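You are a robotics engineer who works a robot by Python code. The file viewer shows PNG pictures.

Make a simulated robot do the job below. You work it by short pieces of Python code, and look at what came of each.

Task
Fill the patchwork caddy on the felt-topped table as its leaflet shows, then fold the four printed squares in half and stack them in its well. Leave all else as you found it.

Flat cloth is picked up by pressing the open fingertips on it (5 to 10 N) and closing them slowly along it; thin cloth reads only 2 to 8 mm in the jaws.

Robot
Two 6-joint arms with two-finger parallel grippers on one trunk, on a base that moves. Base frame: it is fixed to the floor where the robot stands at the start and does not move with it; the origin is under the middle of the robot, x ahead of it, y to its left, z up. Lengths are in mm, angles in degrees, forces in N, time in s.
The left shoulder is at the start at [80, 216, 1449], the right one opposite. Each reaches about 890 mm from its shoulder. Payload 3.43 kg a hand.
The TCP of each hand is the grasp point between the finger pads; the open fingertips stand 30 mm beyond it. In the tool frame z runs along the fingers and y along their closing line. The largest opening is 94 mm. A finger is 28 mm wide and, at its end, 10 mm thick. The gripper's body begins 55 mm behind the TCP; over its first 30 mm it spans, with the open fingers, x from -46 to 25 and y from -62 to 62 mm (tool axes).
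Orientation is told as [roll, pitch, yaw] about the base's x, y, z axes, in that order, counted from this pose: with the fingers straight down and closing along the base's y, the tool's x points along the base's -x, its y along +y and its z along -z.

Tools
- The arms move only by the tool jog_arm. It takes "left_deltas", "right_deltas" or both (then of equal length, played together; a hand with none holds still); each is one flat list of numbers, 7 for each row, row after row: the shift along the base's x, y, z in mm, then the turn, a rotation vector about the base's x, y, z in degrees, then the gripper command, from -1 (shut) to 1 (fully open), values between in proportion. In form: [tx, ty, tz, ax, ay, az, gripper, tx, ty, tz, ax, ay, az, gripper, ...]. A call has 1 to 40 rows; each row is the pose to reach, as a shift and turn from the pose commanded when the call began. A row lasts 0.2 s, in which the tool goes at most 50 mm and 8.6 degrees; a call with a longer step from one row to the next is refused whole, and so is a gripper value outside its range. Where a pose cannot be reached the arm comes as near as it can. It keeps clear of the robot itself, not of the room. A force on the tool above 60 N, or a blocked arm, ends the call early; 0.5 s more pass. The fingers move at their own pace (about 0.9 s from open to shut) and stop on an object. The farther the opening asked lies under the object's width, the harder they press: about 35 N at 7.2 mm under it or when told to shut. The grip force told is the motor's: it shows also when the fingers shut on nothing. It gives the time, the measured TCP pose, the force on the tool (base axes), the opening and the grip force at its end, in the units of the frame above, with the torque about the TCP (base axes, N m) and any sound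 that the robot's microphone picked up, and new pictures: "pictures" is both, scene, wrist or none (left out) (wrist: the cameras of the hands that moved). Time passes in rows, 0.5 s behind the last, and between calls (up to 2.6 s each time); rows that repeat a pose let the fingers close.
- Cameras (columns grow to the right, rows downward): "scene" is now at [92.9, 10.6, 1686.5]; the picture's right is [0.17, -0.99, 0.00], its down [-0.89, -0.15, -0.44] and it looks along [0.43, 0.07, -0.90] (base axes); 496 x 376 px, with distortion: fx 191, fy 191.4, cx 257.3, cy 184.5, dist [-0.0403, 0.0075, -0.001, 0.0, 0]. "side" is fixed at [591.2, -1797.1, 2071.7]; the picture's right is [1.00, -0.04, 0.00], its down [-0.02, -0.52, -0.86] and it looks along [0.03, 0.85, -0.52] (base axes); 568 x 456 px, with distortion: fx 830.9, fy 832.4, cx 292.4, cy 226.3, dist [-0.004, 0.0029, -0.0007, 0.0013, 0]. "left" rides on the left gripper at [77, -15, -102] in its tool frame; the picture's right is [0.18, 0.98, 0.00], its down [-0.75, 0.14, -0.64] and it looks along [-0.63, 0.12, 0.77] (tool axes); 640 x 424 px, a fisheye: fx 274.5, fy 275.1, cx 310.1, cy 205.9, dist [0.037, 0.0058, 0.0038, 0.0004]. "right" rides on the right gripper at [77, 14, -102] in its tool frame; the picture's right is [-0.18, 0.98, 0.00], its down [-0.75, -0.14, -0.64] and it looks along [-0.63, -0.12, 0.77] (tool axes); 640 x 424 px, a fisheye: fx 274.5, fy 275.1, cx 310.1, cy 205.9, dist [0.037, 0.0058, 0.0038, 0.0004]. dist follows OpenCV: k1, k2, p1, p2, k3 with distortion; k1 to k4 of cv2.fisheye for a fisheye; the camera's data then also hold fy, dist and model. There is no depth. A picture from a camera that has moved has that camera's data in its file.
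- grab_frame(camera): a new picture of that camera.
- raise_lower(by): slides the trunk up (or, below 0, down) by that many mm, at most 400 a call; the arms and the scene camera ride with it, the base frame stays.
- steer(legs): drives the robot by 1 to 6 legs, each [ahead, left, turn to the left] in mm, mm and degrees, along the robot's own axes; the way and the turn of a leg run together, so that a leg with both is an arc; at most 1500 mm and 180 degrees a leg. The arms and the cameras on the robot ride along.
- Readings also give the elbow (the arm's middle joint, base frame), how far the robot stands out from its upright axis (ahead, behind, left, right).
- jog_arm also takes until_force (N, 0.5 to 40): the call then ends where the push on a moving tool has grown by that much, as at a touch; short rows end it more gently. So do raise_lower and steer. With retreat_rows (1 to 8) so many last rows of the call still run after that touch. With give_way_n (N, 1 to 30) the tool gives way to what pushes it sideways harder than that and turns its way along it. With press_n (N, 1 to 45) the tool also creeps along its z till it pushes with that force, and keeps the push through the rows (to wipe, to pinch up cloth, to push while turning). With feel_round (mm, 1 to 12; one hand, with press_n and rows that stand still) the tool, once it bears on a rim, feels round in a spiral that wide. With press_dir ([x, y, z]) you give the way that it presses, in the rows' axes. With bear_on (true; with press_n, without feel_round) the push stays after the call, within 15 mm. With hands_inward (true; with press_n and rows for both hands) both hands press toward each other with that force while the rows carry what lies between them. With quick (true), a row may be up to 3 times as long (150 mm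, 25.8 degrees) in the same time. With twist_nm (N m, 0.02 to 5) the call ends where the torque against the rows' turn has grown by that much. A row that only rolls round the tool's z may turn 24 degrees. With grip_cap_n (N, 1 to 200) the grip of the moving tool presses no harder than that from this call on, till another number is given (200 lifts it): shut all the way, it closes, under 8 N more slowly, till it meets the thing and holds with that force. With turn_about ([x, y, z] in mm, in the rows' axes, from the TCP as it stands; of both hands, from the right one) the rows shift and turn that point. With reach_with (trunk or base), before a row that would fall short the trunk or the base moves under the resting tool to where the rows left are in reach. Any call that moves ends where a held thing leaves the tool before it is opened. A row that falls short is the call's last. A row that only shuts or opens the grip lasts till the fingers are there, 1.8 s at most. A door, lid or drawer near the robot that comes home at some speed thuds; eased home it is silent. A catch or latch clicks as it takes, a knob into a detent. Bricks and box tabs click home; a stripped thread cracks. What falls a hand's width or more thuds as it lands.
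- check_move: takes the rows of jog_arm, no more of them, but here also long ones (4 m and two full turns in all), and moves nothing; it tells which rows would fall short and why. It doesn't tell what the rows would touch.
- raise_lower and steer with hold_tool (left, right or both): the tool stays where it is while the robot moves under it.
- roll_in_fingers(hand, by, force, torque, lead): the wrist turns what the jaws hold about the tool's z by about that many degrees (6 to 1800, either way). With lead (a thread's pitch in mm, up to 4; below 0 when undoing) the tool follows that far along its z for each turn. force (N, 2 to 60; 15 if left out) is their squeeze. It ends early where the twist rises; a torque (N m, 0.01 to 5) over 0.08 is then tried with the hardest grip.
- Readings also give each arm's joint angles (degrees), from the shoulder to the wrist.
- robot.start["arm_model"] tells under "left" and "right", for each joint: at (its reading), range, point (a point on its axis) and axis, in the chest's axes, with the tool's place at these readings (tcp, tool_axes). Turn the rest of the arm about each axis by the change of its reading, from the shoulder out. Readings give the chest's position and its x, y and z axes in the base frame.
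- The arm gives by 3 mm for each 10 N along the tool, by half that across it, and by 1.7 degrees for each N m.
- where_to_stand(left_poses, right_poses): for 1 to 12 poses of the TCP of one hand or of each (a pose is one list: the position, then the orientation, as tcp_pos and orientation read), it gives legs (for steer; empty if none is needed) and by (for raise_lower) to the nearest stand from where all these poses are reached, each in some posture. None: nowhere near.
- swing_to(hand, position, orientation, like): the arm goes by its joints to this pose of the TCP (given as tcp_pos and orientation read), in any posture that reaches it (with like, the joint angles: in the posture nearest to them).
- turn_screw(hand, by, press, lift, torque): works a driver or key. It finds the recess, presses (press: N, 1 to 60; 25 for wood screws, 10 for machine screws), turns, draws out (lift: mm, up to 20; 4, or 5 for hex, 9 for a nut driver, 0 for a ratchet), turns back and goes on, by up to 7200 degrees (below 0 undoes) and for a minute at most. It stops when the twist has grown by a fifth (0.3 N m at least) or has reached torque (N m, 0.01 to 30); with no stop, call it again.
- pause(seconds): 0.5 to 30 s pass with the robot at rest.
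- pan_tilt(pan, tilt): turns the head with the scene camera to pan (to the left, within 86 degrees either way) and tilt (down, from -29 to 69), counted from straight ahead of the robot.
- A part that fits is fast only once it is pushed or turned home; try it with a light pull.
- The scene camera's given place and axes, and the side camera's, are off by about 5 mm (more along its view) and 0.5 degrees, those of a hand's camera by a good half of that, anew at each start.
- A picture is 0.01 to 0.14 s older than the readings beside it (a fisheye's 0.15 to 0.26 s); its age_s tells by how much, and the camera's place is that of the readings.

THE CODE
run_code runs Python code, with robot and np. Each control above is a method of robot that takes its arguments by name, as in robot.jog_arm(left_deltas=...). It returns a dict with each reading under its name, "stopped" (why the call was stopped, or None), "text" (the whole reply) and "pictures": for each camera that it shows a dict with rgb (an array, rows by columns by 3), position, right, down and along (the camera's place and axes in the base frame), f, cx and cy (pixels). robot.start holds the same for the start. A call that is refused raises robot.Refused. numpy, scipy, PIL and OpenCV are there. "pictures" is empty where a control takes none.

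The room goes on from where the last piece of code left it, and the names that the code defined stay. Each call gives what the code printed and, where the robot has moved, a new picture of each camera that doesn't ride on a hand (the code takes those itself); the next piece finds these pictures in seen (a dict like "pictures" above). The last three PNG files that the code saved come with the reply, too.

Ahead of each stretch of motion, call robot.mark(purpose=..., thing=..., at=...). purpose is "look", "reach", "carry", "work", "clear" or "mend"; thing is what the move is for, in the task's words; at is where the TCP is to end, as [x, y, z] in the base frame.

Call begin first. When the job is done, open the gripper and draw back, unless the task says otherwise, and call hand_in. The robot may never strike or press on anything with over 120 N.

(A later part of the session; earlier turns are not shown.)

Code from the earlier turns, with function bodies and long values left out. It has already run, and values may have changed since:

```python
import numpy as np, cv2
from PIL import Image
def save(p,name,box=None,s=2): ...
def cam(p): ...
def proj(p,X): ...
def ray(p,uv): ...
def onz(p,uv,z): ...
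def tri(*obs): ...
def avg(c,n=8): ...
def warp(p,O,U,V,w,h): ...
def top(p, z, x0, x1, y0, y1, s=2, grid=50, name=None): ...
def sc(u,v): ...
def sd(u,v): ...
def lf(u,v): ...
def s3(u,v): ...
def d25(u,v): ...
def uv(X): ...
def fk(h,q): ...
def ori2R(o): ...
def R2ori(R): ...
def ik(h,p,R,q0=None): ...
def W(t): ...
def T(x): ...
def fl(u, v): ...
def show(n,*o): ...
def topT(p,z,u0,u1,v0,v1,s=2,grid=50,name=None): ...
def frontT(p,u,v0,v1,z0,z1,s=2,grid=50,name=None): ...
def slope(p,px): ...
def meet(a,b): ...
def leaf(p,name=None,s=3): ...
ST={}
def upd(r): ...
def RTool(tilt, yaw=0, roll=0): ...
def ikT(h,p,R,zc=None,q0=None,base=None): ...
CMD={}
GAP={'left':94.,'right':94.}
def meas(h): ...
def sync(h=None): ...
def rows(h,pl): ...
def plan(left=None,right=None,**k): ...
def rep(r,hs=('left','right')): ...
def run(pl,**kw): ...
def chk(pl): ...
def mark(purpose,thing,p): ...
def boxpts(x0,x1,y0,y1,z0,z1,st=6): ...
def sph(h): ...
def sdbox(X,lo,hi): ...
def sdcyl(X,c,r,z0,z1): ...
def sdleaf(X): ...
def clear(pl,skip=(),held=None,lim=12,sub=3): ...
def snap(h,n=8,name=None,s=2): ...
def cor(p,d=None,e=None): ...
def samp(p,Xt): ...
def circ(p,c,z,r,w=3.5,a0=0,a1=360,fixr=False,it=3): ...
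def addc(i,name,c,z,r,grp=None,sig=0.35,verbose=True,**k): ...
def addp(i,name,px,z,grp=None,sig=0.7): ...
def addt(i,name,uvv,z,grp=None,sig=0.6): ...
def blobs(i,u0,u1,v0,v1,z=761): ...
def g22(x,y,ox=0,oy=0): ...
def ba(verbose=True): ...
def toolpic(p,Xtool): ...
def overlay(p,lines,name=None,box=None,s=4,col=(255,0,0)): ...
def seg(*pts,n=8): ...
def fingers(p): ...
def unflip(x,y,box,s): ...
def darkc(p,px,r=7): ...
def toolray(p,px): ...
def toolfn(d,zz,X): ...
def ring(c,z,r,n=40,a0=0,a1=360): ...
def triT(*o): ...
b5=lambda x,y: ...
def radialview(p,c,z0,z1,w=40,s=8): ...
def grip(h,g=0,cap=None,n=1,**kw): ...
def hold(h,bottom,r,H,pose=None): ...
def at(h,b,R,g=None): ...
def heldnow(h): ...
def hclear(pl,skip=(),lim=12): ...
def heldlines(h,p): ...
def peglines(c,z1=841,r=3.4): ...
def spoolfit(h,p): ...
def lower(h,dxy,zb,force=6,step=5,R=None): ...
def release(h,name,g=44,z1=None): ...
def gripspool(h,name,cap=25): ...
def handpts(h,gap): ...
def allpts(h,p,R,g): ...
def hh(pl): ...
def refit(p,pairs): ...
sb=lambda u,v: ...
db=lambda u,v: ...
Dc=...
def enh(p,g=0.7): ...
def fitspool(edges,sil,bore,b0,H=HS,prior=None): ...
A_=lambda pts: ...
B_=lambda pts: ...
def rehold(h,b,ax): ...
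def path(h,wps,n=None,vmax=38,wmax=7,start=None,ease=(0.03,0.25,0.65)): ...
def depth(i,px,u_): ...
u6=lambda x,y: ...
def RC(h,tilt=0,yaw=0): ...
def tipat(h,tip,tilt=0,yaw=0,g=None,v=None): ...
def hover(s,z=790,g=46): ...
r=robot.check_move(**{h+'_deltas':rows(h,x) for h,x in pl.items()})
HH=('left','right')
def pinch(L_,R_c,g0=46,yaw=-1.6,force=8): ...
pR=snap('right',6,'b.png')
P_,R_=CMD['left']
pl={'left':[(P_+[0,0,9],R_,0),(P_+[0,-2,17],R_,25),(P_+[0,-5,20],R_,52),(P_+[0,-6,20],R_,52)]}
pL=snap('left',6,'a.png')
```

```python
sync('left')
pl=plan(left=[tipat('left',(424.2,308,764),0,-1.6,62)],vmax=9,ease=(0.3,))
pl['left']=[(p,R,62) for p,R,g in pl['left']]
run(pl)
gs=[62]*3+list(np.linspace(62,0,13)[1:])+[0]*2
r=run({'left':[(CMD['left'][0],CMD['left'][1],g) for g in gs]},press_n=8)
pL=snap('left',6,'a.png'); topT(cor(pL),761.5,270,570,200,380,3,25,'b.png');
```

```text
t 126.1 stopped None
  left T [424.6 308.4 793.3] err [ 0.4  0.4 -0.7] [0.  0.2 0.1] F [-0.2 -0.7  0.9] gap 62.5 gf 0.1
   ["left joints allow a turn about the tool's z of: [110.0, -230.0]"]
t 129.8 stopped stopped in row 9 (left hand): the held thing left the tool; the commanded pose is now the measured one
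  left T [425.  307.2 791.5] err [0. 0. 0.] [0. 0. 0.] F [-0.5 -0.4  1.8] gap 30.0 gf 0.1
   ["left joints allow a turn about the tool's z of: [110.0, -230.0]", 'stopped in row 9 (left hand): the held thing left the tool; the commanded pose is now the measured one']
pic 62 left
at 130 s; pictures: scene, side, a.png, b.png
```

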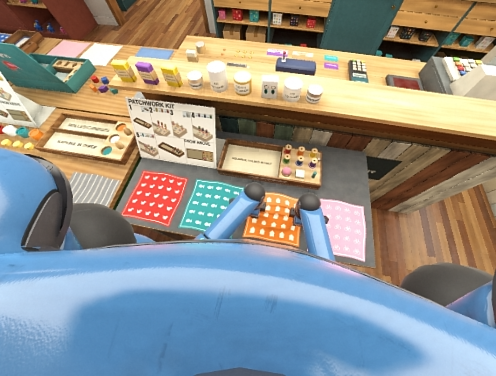

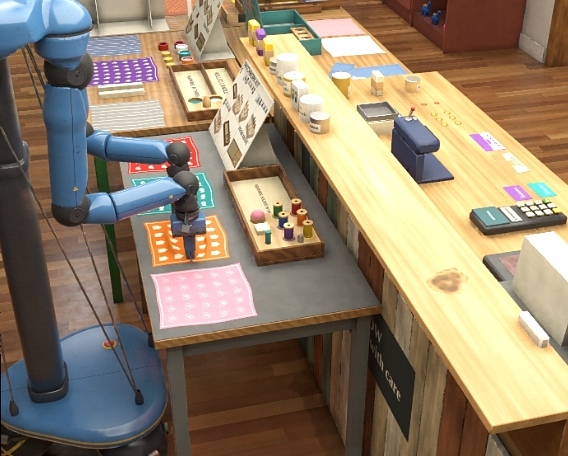

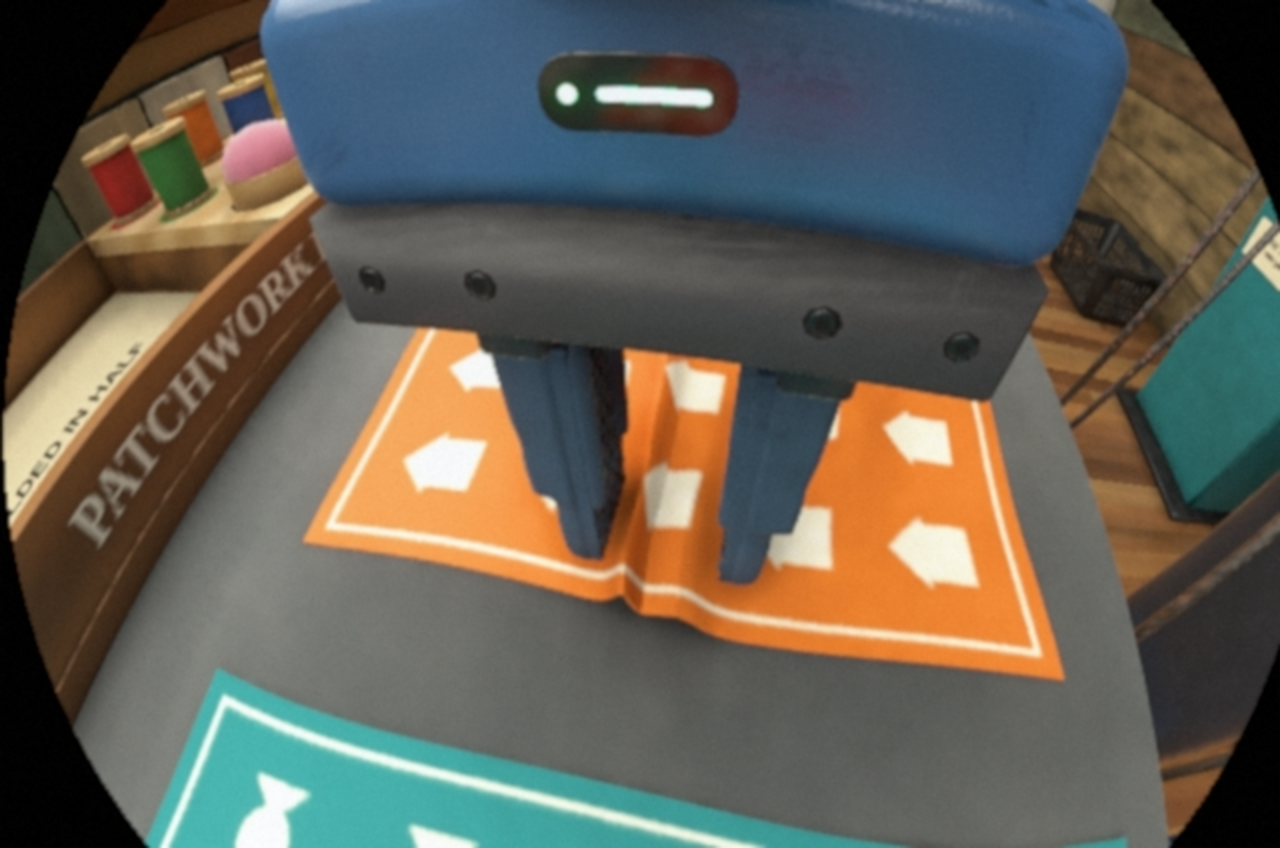

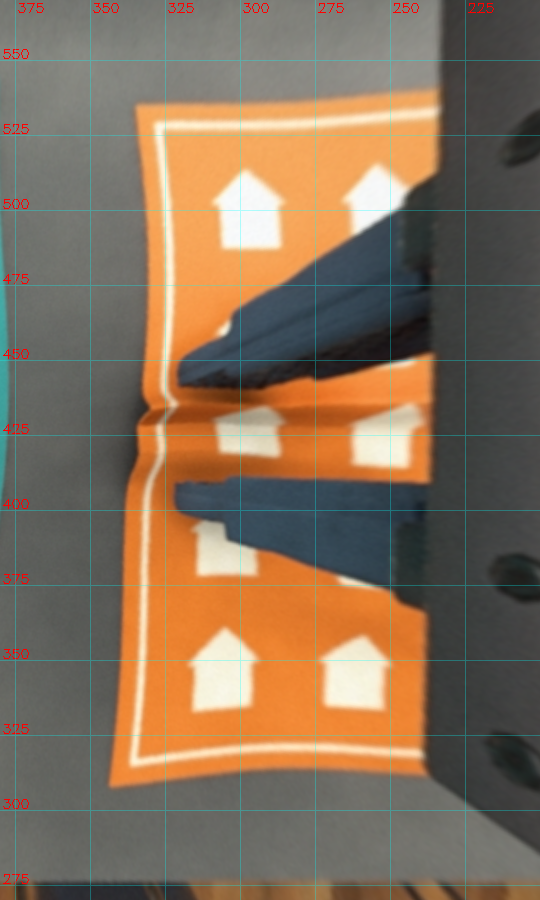

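```python
GAP['left']=30
gs=[30]*2+[25,20,15,9,0,0,0]
r=run({'left':[(CMD['left'][0],CMD['left'][1],g) for g in gs]},press_n=7)
pL=snap('left',6,'a.png'); pR=snap('right',4)
Image.fromarray(np.hstack([topT(cor(p),761.5,270,570,60,370,2.3,25) for p in(pL,pR)])).save('c.png'); print(ST['right_finger_gap'],ST['right_force'],meas('right')[0])
```

```text
t 136.7 stopped None
  left T [425.5 306.8 791.4] err [0. 0. 0.] [0. 0. 0.] F [-1.5 -2.4  5.3] gap 2.5 gf 15.2
   ["left joints allow a turn about the tool's z of: [110.0, -230.0]"]
pic 63 left
pic 64 right
2.0 [-1.4, 0.4, 2.6] [417.8 116.3 791.8]
at 137 s; pictures: scene, side, a.png, c.png
```

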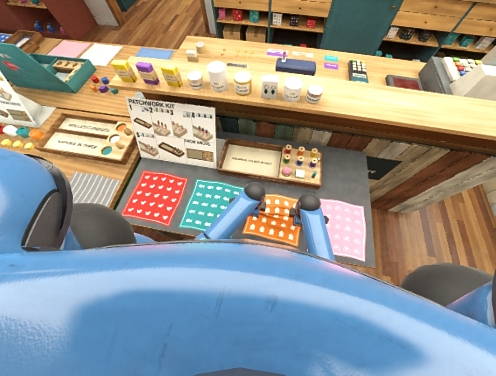

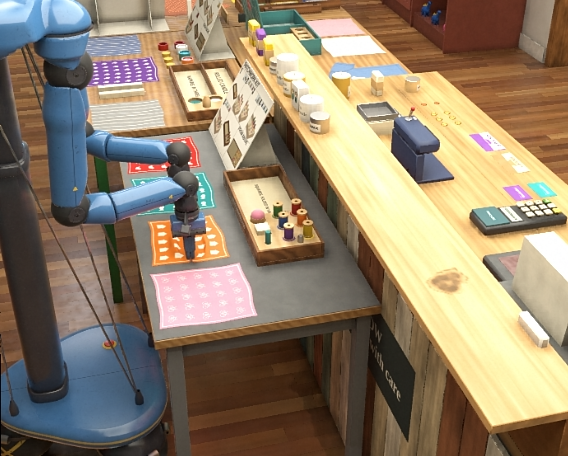

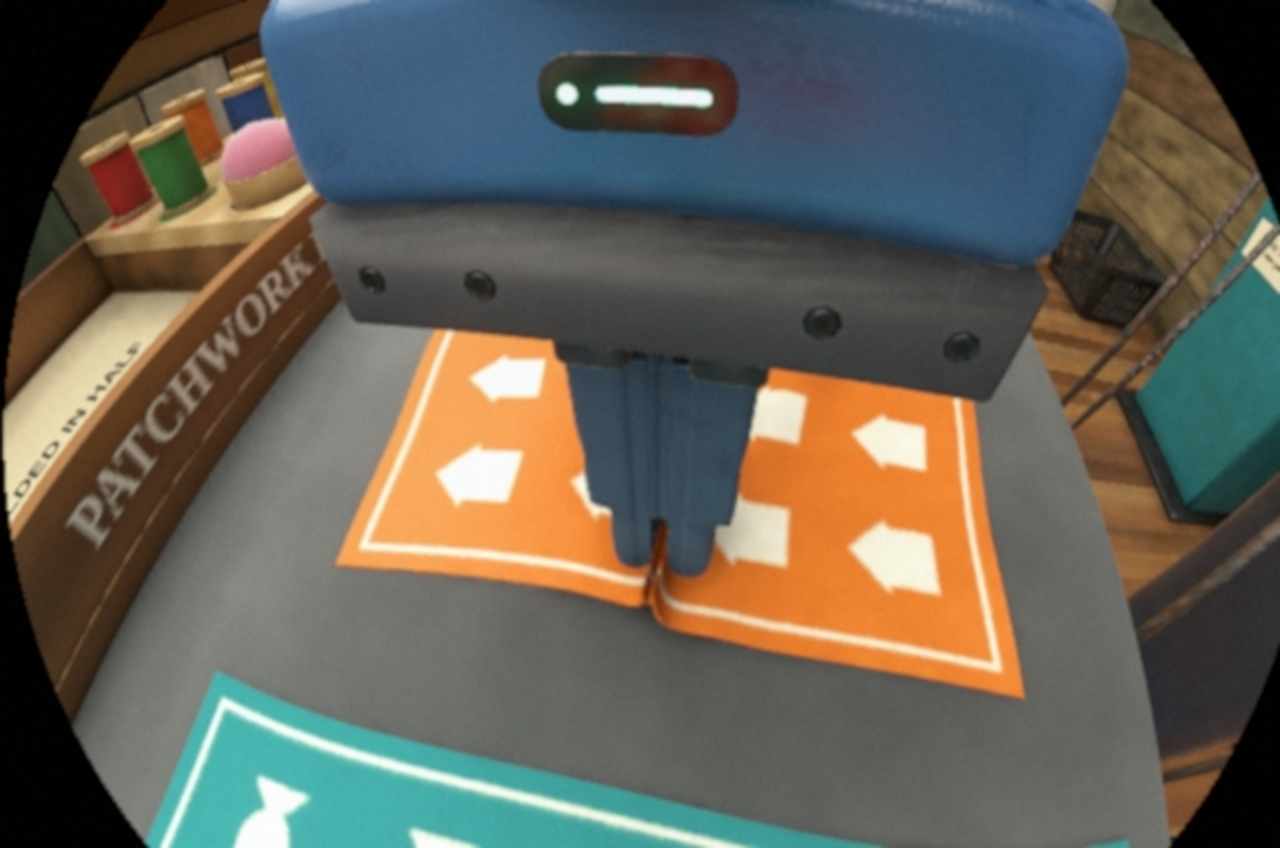

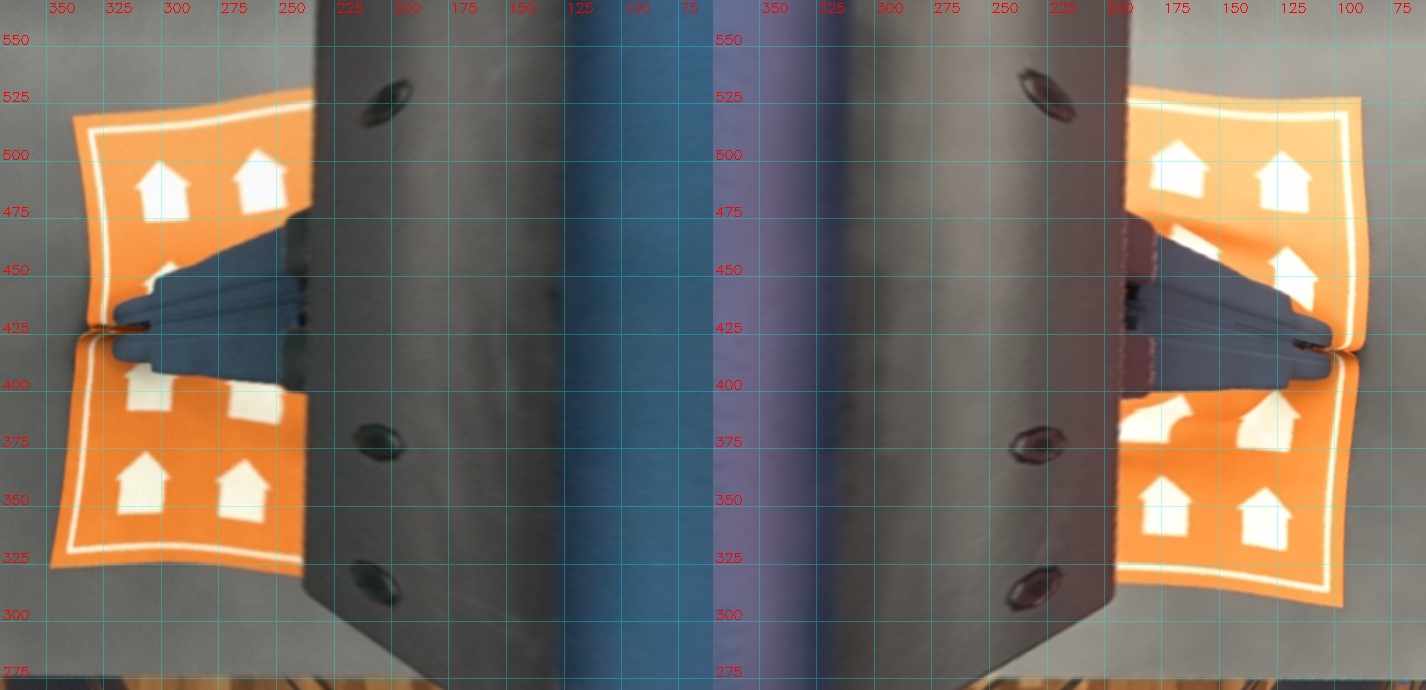

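```python
def tipnow(h): P_,R_=CMD[h]; return P_+30*R_[:,2]
def both(seq,V,dz,du=None,yaw=0.5,g=None):
    # seq: (u,z,tilt,speed) ; V: v per hand ; dz, du: offsets per hand
    du=du or {h:0 for h in HH}
    return {h:[tipat(h,(u+du[h],V[h],z+dz[h]),t,yaw,g,v) for u,z,t,v in seq] for h in HH}
t0={h:tipnow(h) for h in HH}; V={'left':463.0,'right':273.5}; DZ={'left':-5,'right':5}
w={h:[tipat(h,t0[h]+[0,0,45],0,-1.6,0,20),tipat(h,t0[h]+[8,10,125+DZ[h]],4,-1.2,0,26),tipat(h,(490,t0[h][1]+0.7*(V[h]-t0[h][1]),922+DZ[h]),12,0,0,30),tipat(h,(570,V[h],932+DZ[h]),20,0.5,0,26)] for h in HH}
pl=plan(**w); clear(pl,lim=25,skip=('table',))
print([round(np.linalg.norm(a[0]+30*a[1][:,2]-b[0]-30*b[1][:,2]),1) for a,b in zip(pl['left'],pl['right'])])
r=robot.check_move(**{h+'_deltas':rows(h,x) for h,x in pl.items()}); print(r['text'])
if 'every row' in r['text']:
    mark('work','orange printed square',(560,368,960))
    run(pl); pL=snap('left',6,'a.png'); pR=snap('right',6,'b.png'); save(avg('side',4),'c.png',(150,130,330,280),6)
```

```text
left 16 rows; near: {}
right 16 rows; near: {}
[np.float64(190.6), np.float64(190.6), np.float64(190.6), np.float64(190.7), np.float64(191.1), np.float64(191.6), np.float64(194.4), np.float64(195.6), np.float64(195.1), np.float64(193.2), np.float64(191.9), np.float64(191.2), np.float64(190.5), np.float64(190.0), np.float64(189.8), np.float64(189.8)]
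every row is in reach
t 140.2 stopped None
  left T [559.7 463.2 952.7] err [-0.   0.2 -2.5] [0.2 0.1 0. ] F [-1.2 -0.7  0.5] gap 2.5 gf 15.5
  right T [561.1 273.2 964.5] err [ 1.4 -0.3 -0.7] [ 0.3  0.3 -0.1] F [-1.4 -0.8 -0.3] gap 2.0 gf 35.5
   ["left joints allow a turn about the tool's z of: [80.0, -260.0]", "right joints allow a turn about the tool's z of: [230.0, -110.0]"]
pic 65 left
pic 66 right
at 141 s; pictures: scene, side, a.png, b.png, c.png
```

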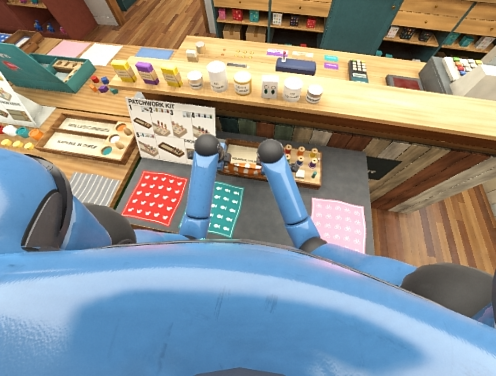

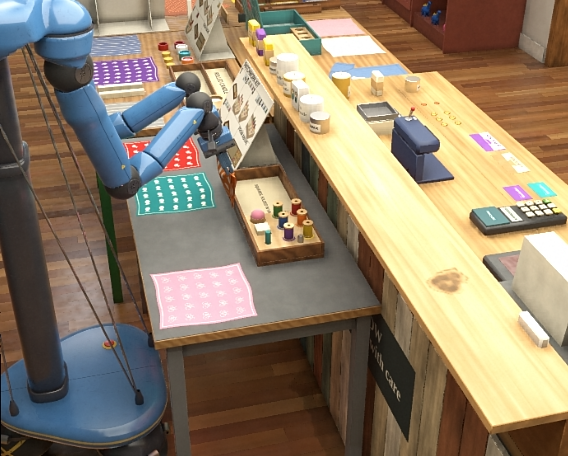

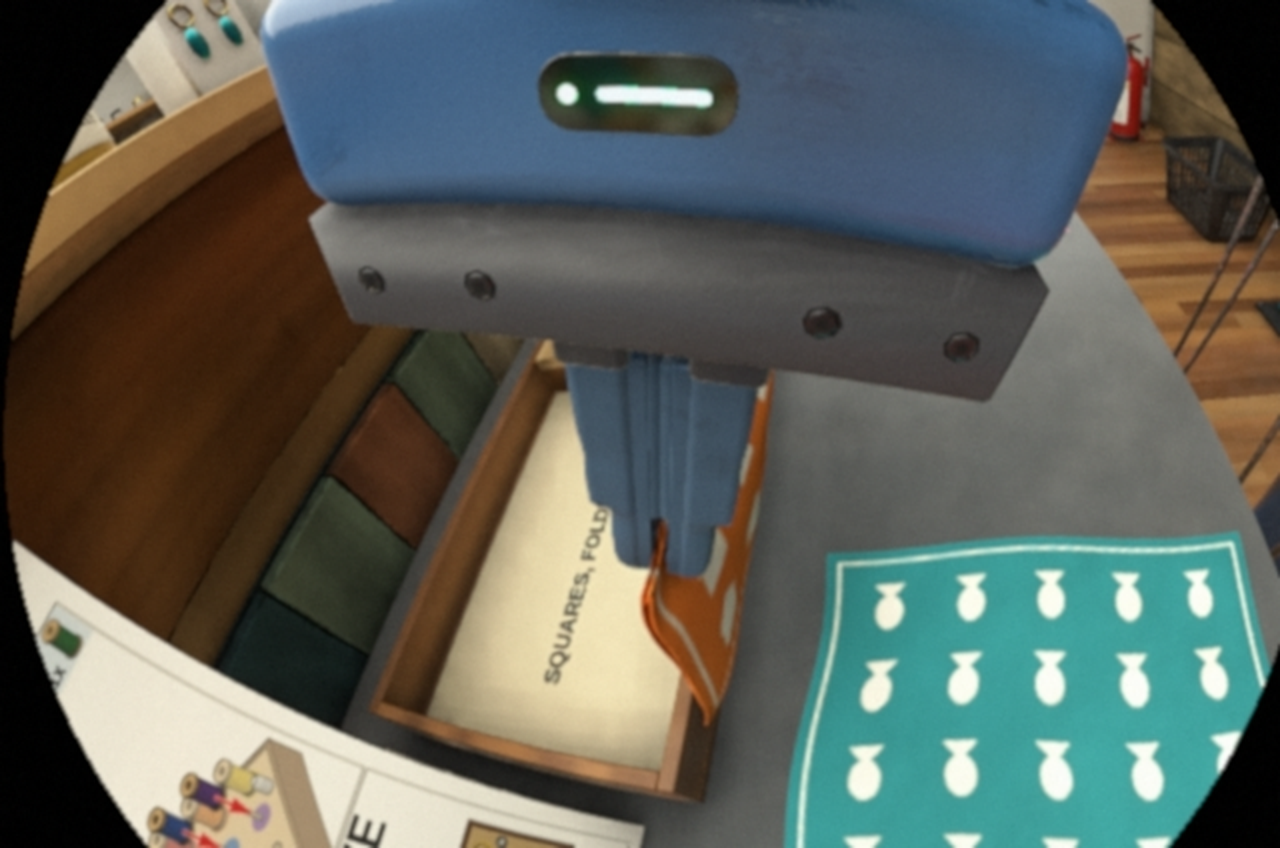

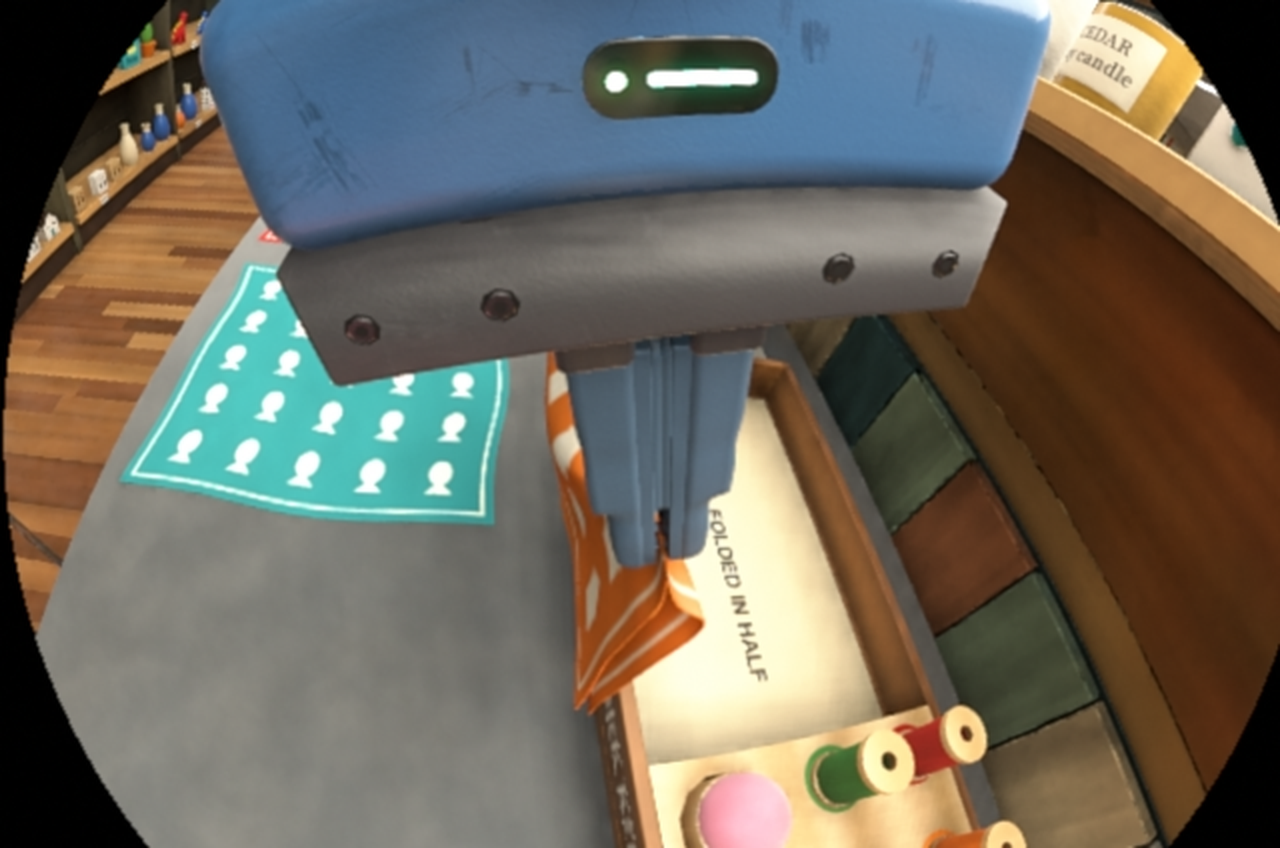

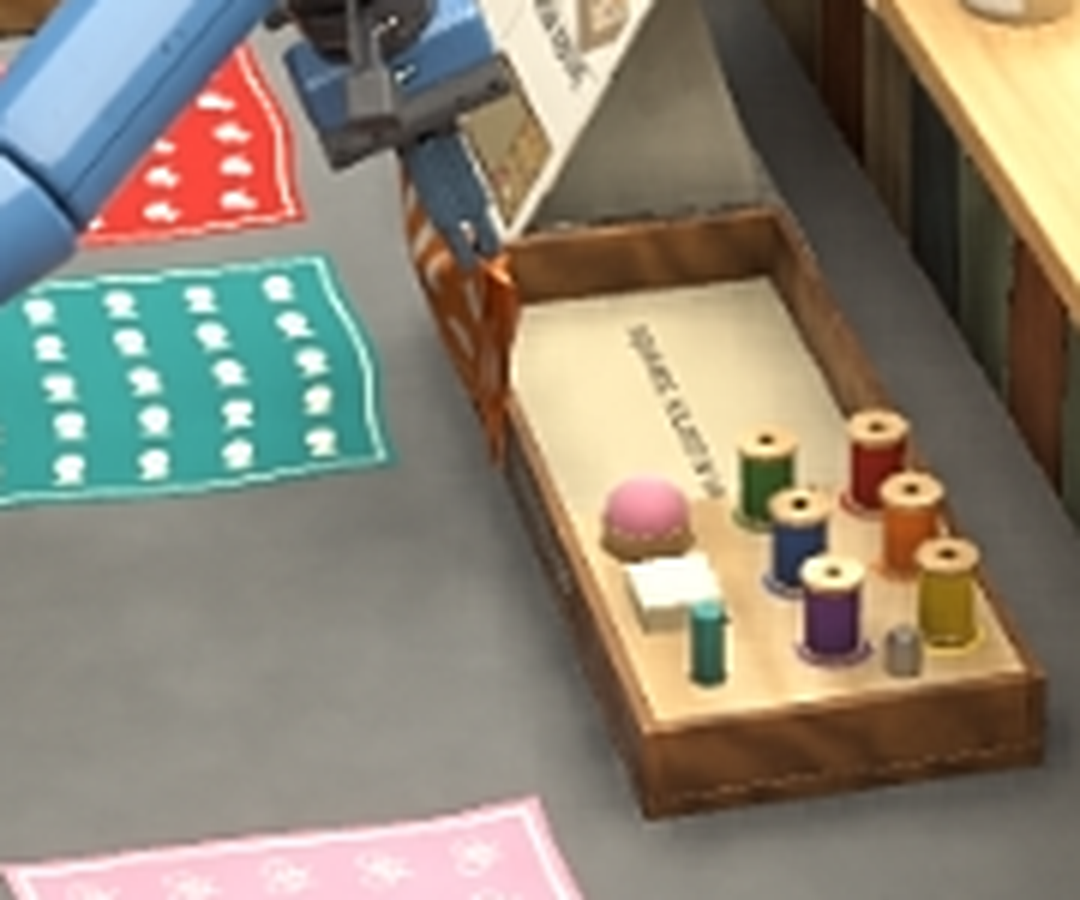

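```python
qL,qR=cor(pL),cor(pR)
d6=lambda x,y:(150+(x+.5)/6-.5,130+(y+.5)/6-.5)
X,e=tri((qR,fl(580,710)),(Dc,d6(497,467))); print('right bottom corner',T(X),e)
for z in(815,825,835): print(z,'R',T(onz(qR,fl(578,709),z)),T(onz(qR,fl(592,712),z)),'L',T(onz(qL,fl(708,725),z)))
print({h:meas(h)[0]+30*meas(h)[1][:,2] for h in HH})
```

```text
right bottom corner [569.4 244.2 829.8] [0.3, 0.3]
815 R [572.5 248.1 815. ] [578.6 246.3 815. ] L [583.7 495.7 815. ]
825 R [570.1 245.8 825. ] [576.  244.1 825. ] L [580.6 497.7 825. ]
835 R [567.7 243.5 835. ] [573.3 241.8 835. ] L [577.5 499.6 835. ]
{'left': array([569.9, 463.2, 924.5]), 'right': array([571.2, 273.3, 936.3])}
at 141 s; pictures: none, as the robot has not moved
```

```python
def laywps(V,Ln,zf=773,ue=766,first=True):
    w={}
    for h in HH:
        L=Ln[h]; k=L/100.
        seq=[(650,812+L+12,26,30),(735,zf+L+22,32,26),(ue,zf+L+3,33,16),(ue-16*k,zf+93*k,33,14),(ue-43*k,zf+72*k,32,16),(ue-73*k,zf+42*k,32,16),(ue-100*k,zf+13,32,14)]
        w[h]=[tipat(h,(u,V[h],z),t,0.5,0,v) for u,z,t,v in seq]
    return w
def plan2(w):
    # same timing for both hands
    ts={}
    for h in HH:
        ps=[CMD[h][0]]+[x[0] for x in w[h]]; ts[h]=np.linalg.norm(np.diff(ps,axis=0),axis=1)
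    m=np.maximum(ts['left'],ts['right'])
    w2={h:[(x[0],x[1],x[2],x[3]*max(ts[h][i],1e-3)/max(m[i],1e-3)) for i,x in enumerate(w[h])] for h in HH}
    return plan(**w2)
def span(pl): print('span',np.round([np.linalg.norm(a[0]+30*a[1][:,2]-b[0]-30*b[1][:,2]) for a,b in zip(pl['left'],pl['right'])],1))
V={'left':461.0,'right':271.5}
w=laywps(V,{'left':95,'right':106})
for x in w['left']: x[0][2]+=2   # left reads 2 mm under its aim
pl=plan2(w); clear(pl,lim=25); span(pl)
r=robot.check_move(**{h+'_deltas':rows(h,x) for h,x in pl.items()}); print(r['text'])
if 'every row' in r['text']:
    mark('carry','orange printed square',(650,367,812))
    run(pl); pL=snap('left',6,'a.png'); pR=snap('right',6,'b.png'); save(avg('side',4),'c.png',(150,130,330,280),6)
```

```text
left 21 rows; near: {('finger', 'floor'): (9.4, 20), ('finger', 'table'): (21.4, 20), ('body', 'front'): (24.2, 20)}
right 21 rows; near: {('finger', 'floor'): (7.4, 20), ('finger', 'table'): (19.4, 20), ('finger', 'front'): (17.4, 20)}
span [189.8 189.7 189.7 189.7 189.7 189.7 189.7 189.7 189.7 189.7 189.7 189.7
 189.7 189.7 189.7 189.7 189.7 189.8 189.8 189.8 189.8]
every row is in reach
t 145.5 stopped None
  left T [655.  461.5 811. ] err [-0.1  0.5 -2.4] [-0.  -0.3 -0.1] F [-0.1  0.9  2.4] gap 2.5 gf 15.2
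  right T [645.2 271.6 811. ] err [ 1.1  0.1 -0.4] [ 0.1  0.2 -0.2] F [-2.7  0.1  2.8] gap 2.0 gf 34.9
   ["left joints allow a turn about the tool's z of: [80.0, -260.0]", "right joints allow a turn about the tool's z of: [220.0, -120.0]"]
pic 67 left
pic 68 right
at 145 s; pictures: scene, side, a.png, b.png, c.png
```

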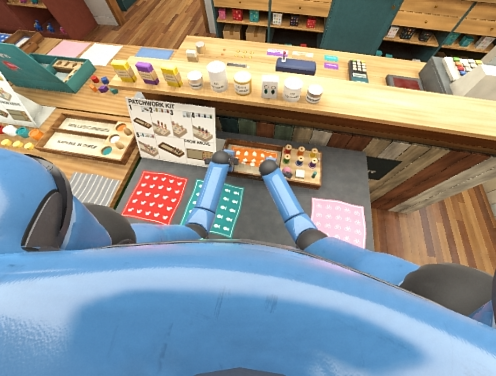

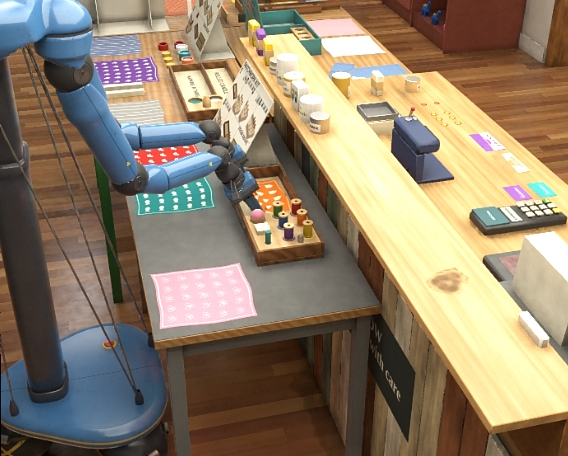

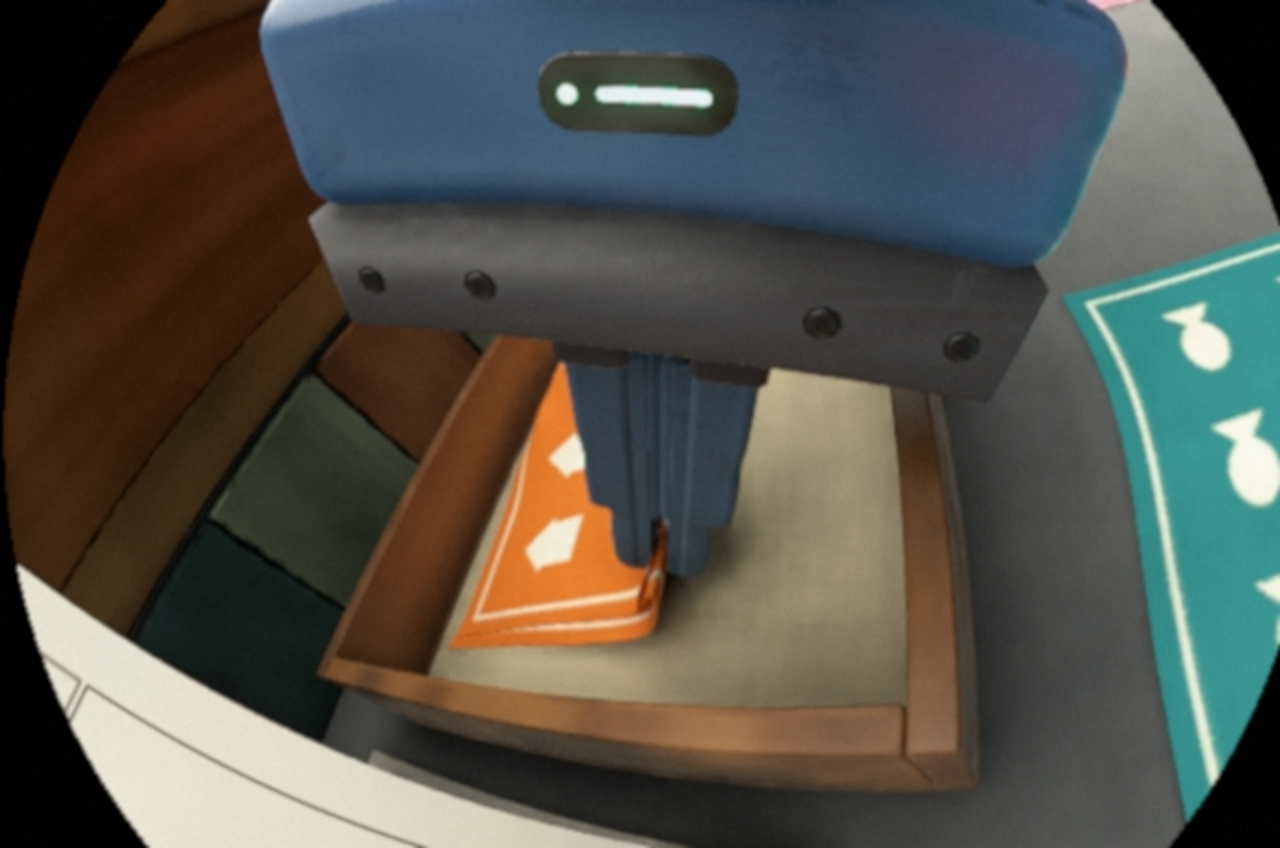

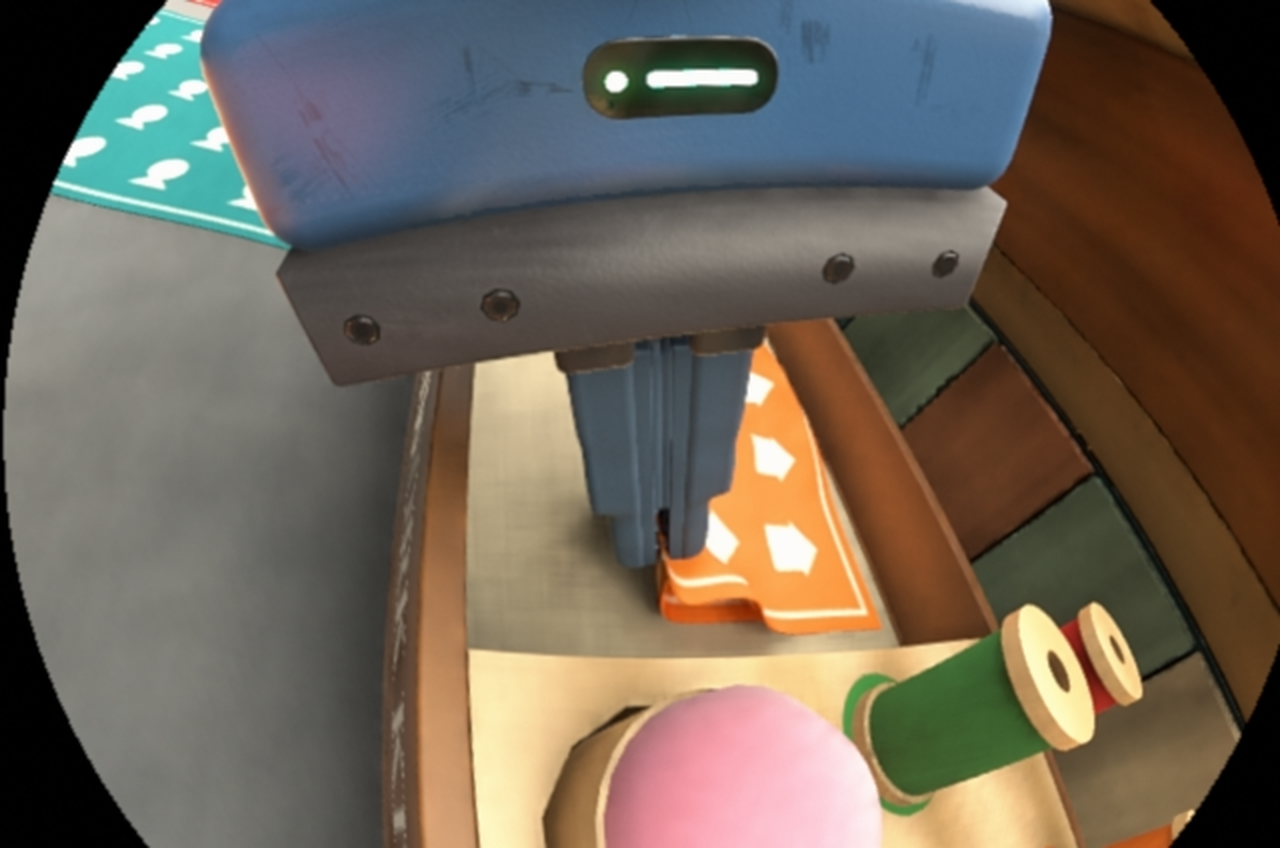

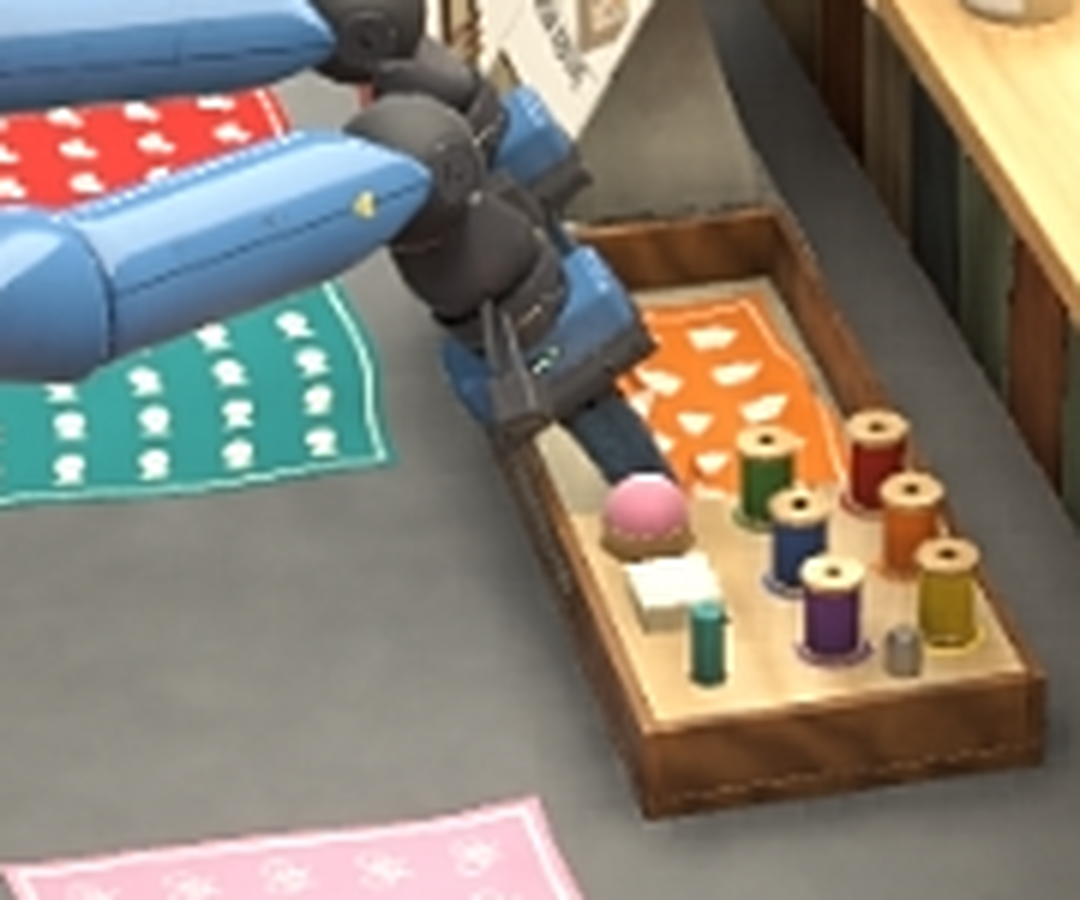

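```python
print('left corner',T(onz(cor(pL),fl(451,648),775)),'right corner',T(onz(cor(pR),fl(880,627),776)))
def letgo(du=-6,g=16):
    pl={}
    for h in HH:
        P_,R_=CMD[h]; z=R_[:,2]; a=P_+[du,0,1]
        pl[h]=[(P_+[du*0.6,0,0.5],R_,0),(a,R_,0),(a,R_,g),(a,R_,g),(a-z*3,R_,g),(a-z*10,R_,g),(a-z*22,R_,g),(a-z*40,R_,g+2),(a-z*62,R_,g+6),(a-z*80,R_,g+10),(a-z*86,R_,g+14)]
    return pl
pl=letgo(); clear(pl,lim=25,skip=('table','floor'))
mark('clear','orange printed square',pl['right'][-1][0])
run(pl); pL=snap('left',6,'a.png'); pR=snap('right',6,'b.png')
Image.fromarray(np.hstack([topT(cor(p),776,590,800,210,530,2.3,20) for p in(pL,pR)])).save('c.png')
```

```text
left corner [766.7 496.3 775. ] right corner [763.5 240.8 776. ]
left 11 rows; near: {('finger', 'front'): (14.5, 7)}
right 11 rows; near: {('finger', 'front'): (4.8, 5)}
t 148.6 stopped None
  left T [603.5 461.1 884.4] err [-0.   0.1 -3. ] [-0.1 -0.1 -0.1] F [ 0.8  0.8 -0.3] gap 29.5 gf 0.0
  right T [593.2 271.3 884.4] err [ 0.7 -0.2 -1. ] [ 0.2  0.2 -0.2] F [-2.5 -1.3  2.5] gap 30.0 gf 0.1
   ["left joints allow a turn about the tool's z of: [80.0, -260.0]", "right joints allow a turn about the tool's z of: [220.0, -110.0]"]
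pic 69 left
pic 70 right
at 149 s; pictures: scene, side, a.png, b.png, c.png
```

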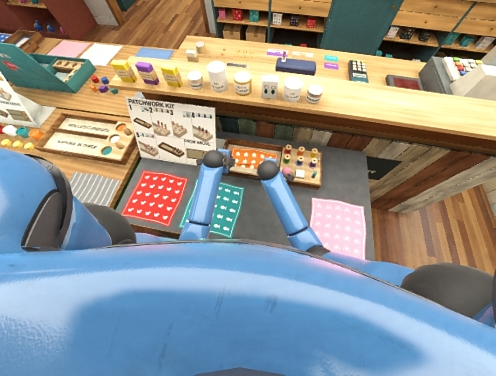

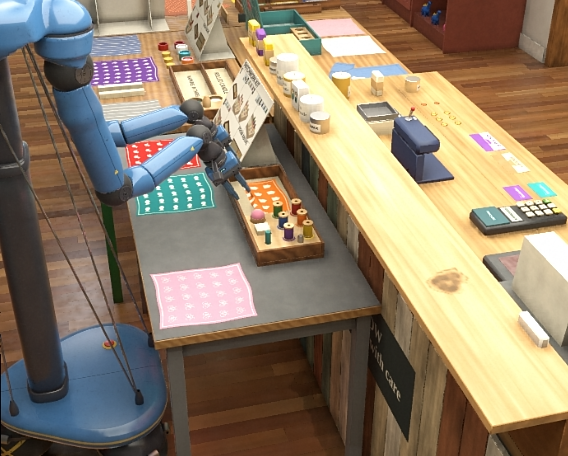

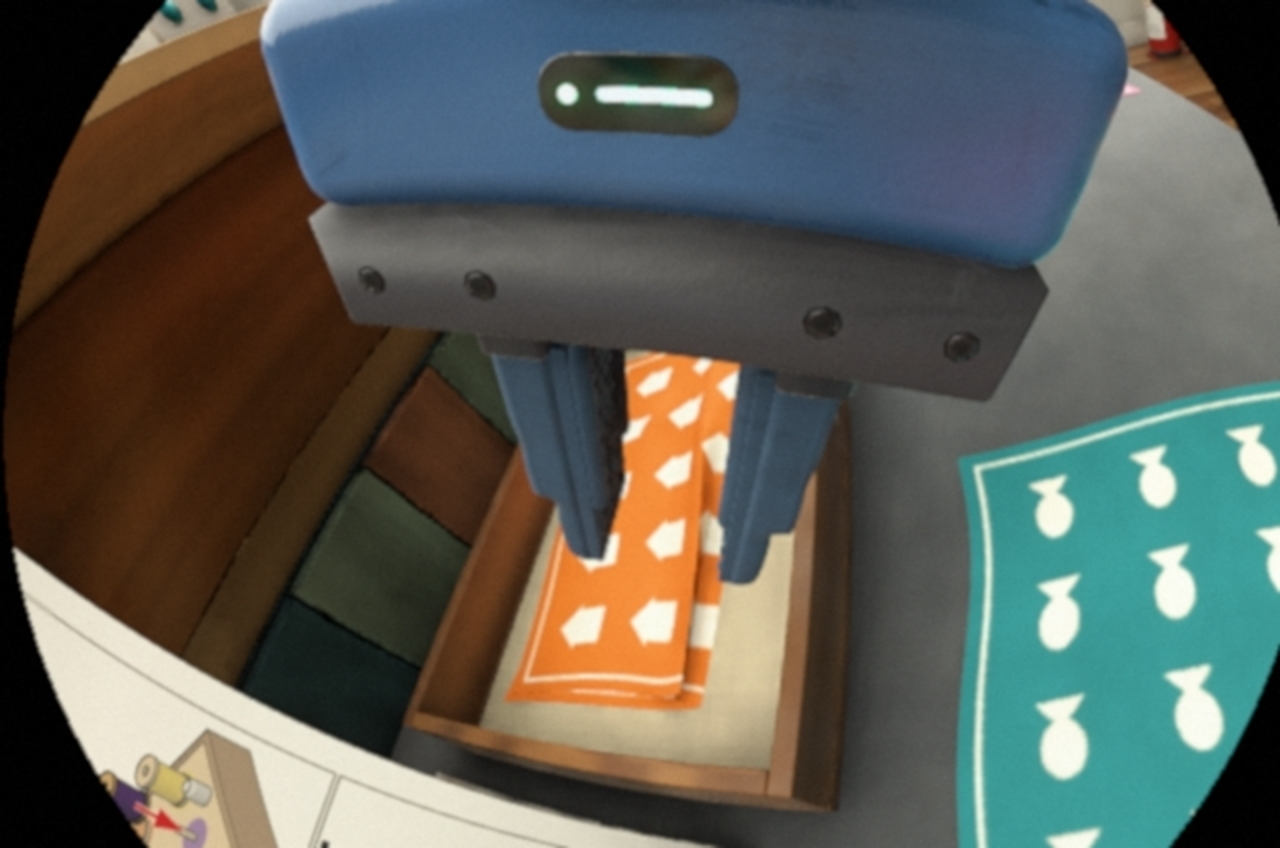

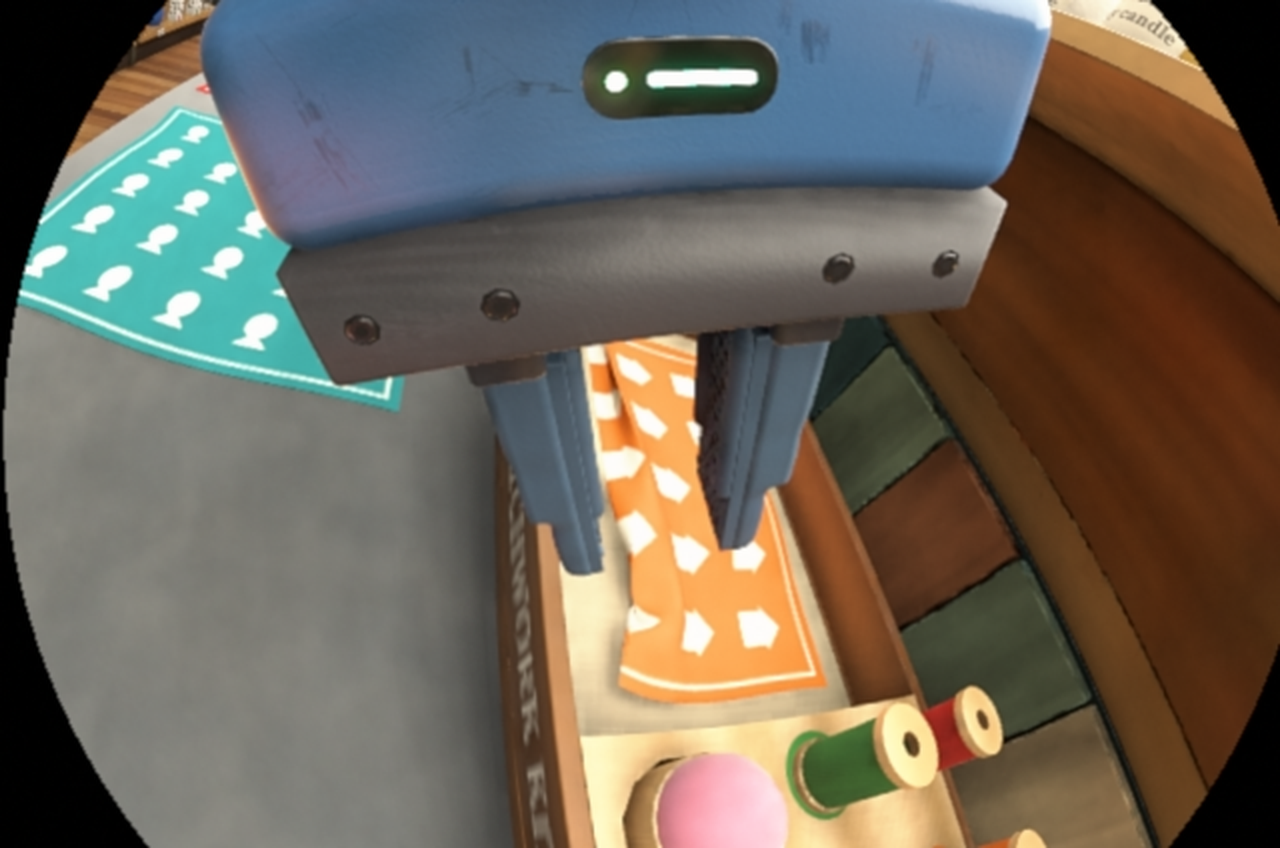

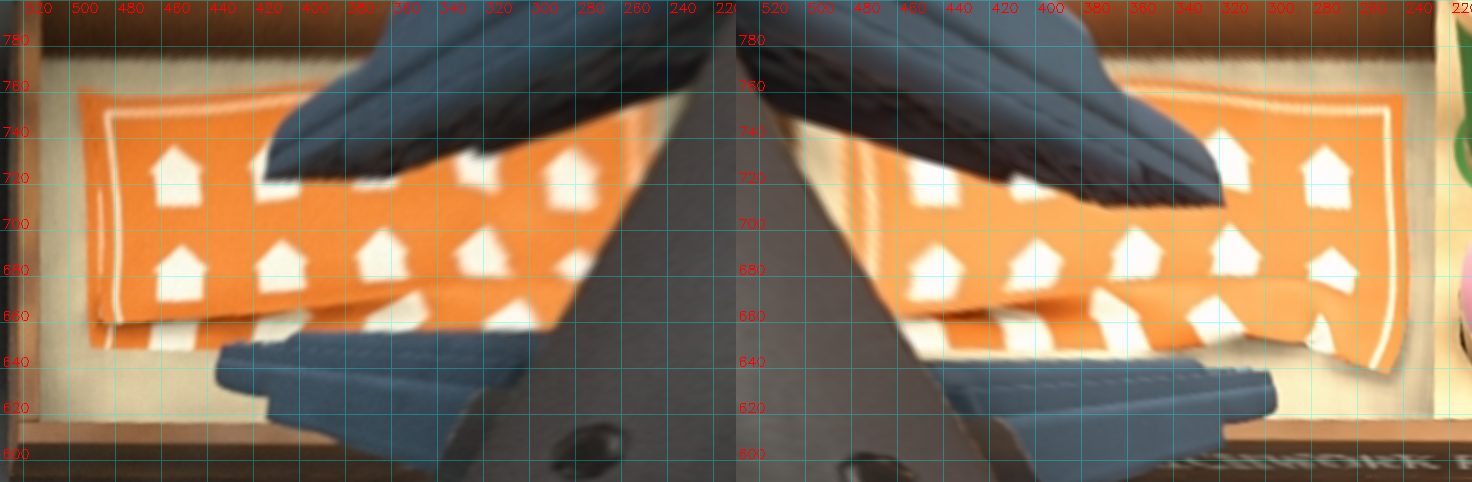

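```python
sync('left')
hv=hover('pink',788,60)
w={'left':[tipat('left',(530,400,872),22,0,45,34),tipat('left',(445,120,840),6,-1,60,42),hv['left']+(30,)],
   'right':[tipat('right',(530,210,872),22,0,45,34),tipat('right',(440,-76,840),6,-1,60,42),hv['right']+(30,)]}
pl=plan2(w); clear(pl,lim=25); hh(pl)
r=robot.check_move(**{h+'_deltas':rows(h,x) for h,x in pl.items()}); print(r['text'])
if 'every row' in r['text']:
    mark('reach','pink printed square',hv['right'][0]-[0,0,27])
    run(pl); pL=snap('left',6); pR=snap('right',6); print(ST['chest position'])
    Image.fromarray(np.hstack([topT(cor(p),761.5,270,570,-230,80,2.3,25) for p in(pL,pR)])).save('c.png')
    save(avg('side',6),'a.png',(200,150,330,280),8); save(avg('scene',6),'b.png',(210,130,330,200),9)
```

```text
left 17 rows; near: {}
right 17 rows; near: {}
hand-hand (np.float64(97.7), 0)
left hand would fall short: row 14, 15, 16, 17 (row 14: the arm would meet the robot's body; short by 23.0 mm and 1.0 degrees; no clear posture reaches the last pose from here; it does with the base -100.0 mm ahead and 0.0 to the left and the trunk moved by -150.0; with reach_with the robot looks for a place from which the rows are in reach)
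at 149 s; pictures: scene, side
```

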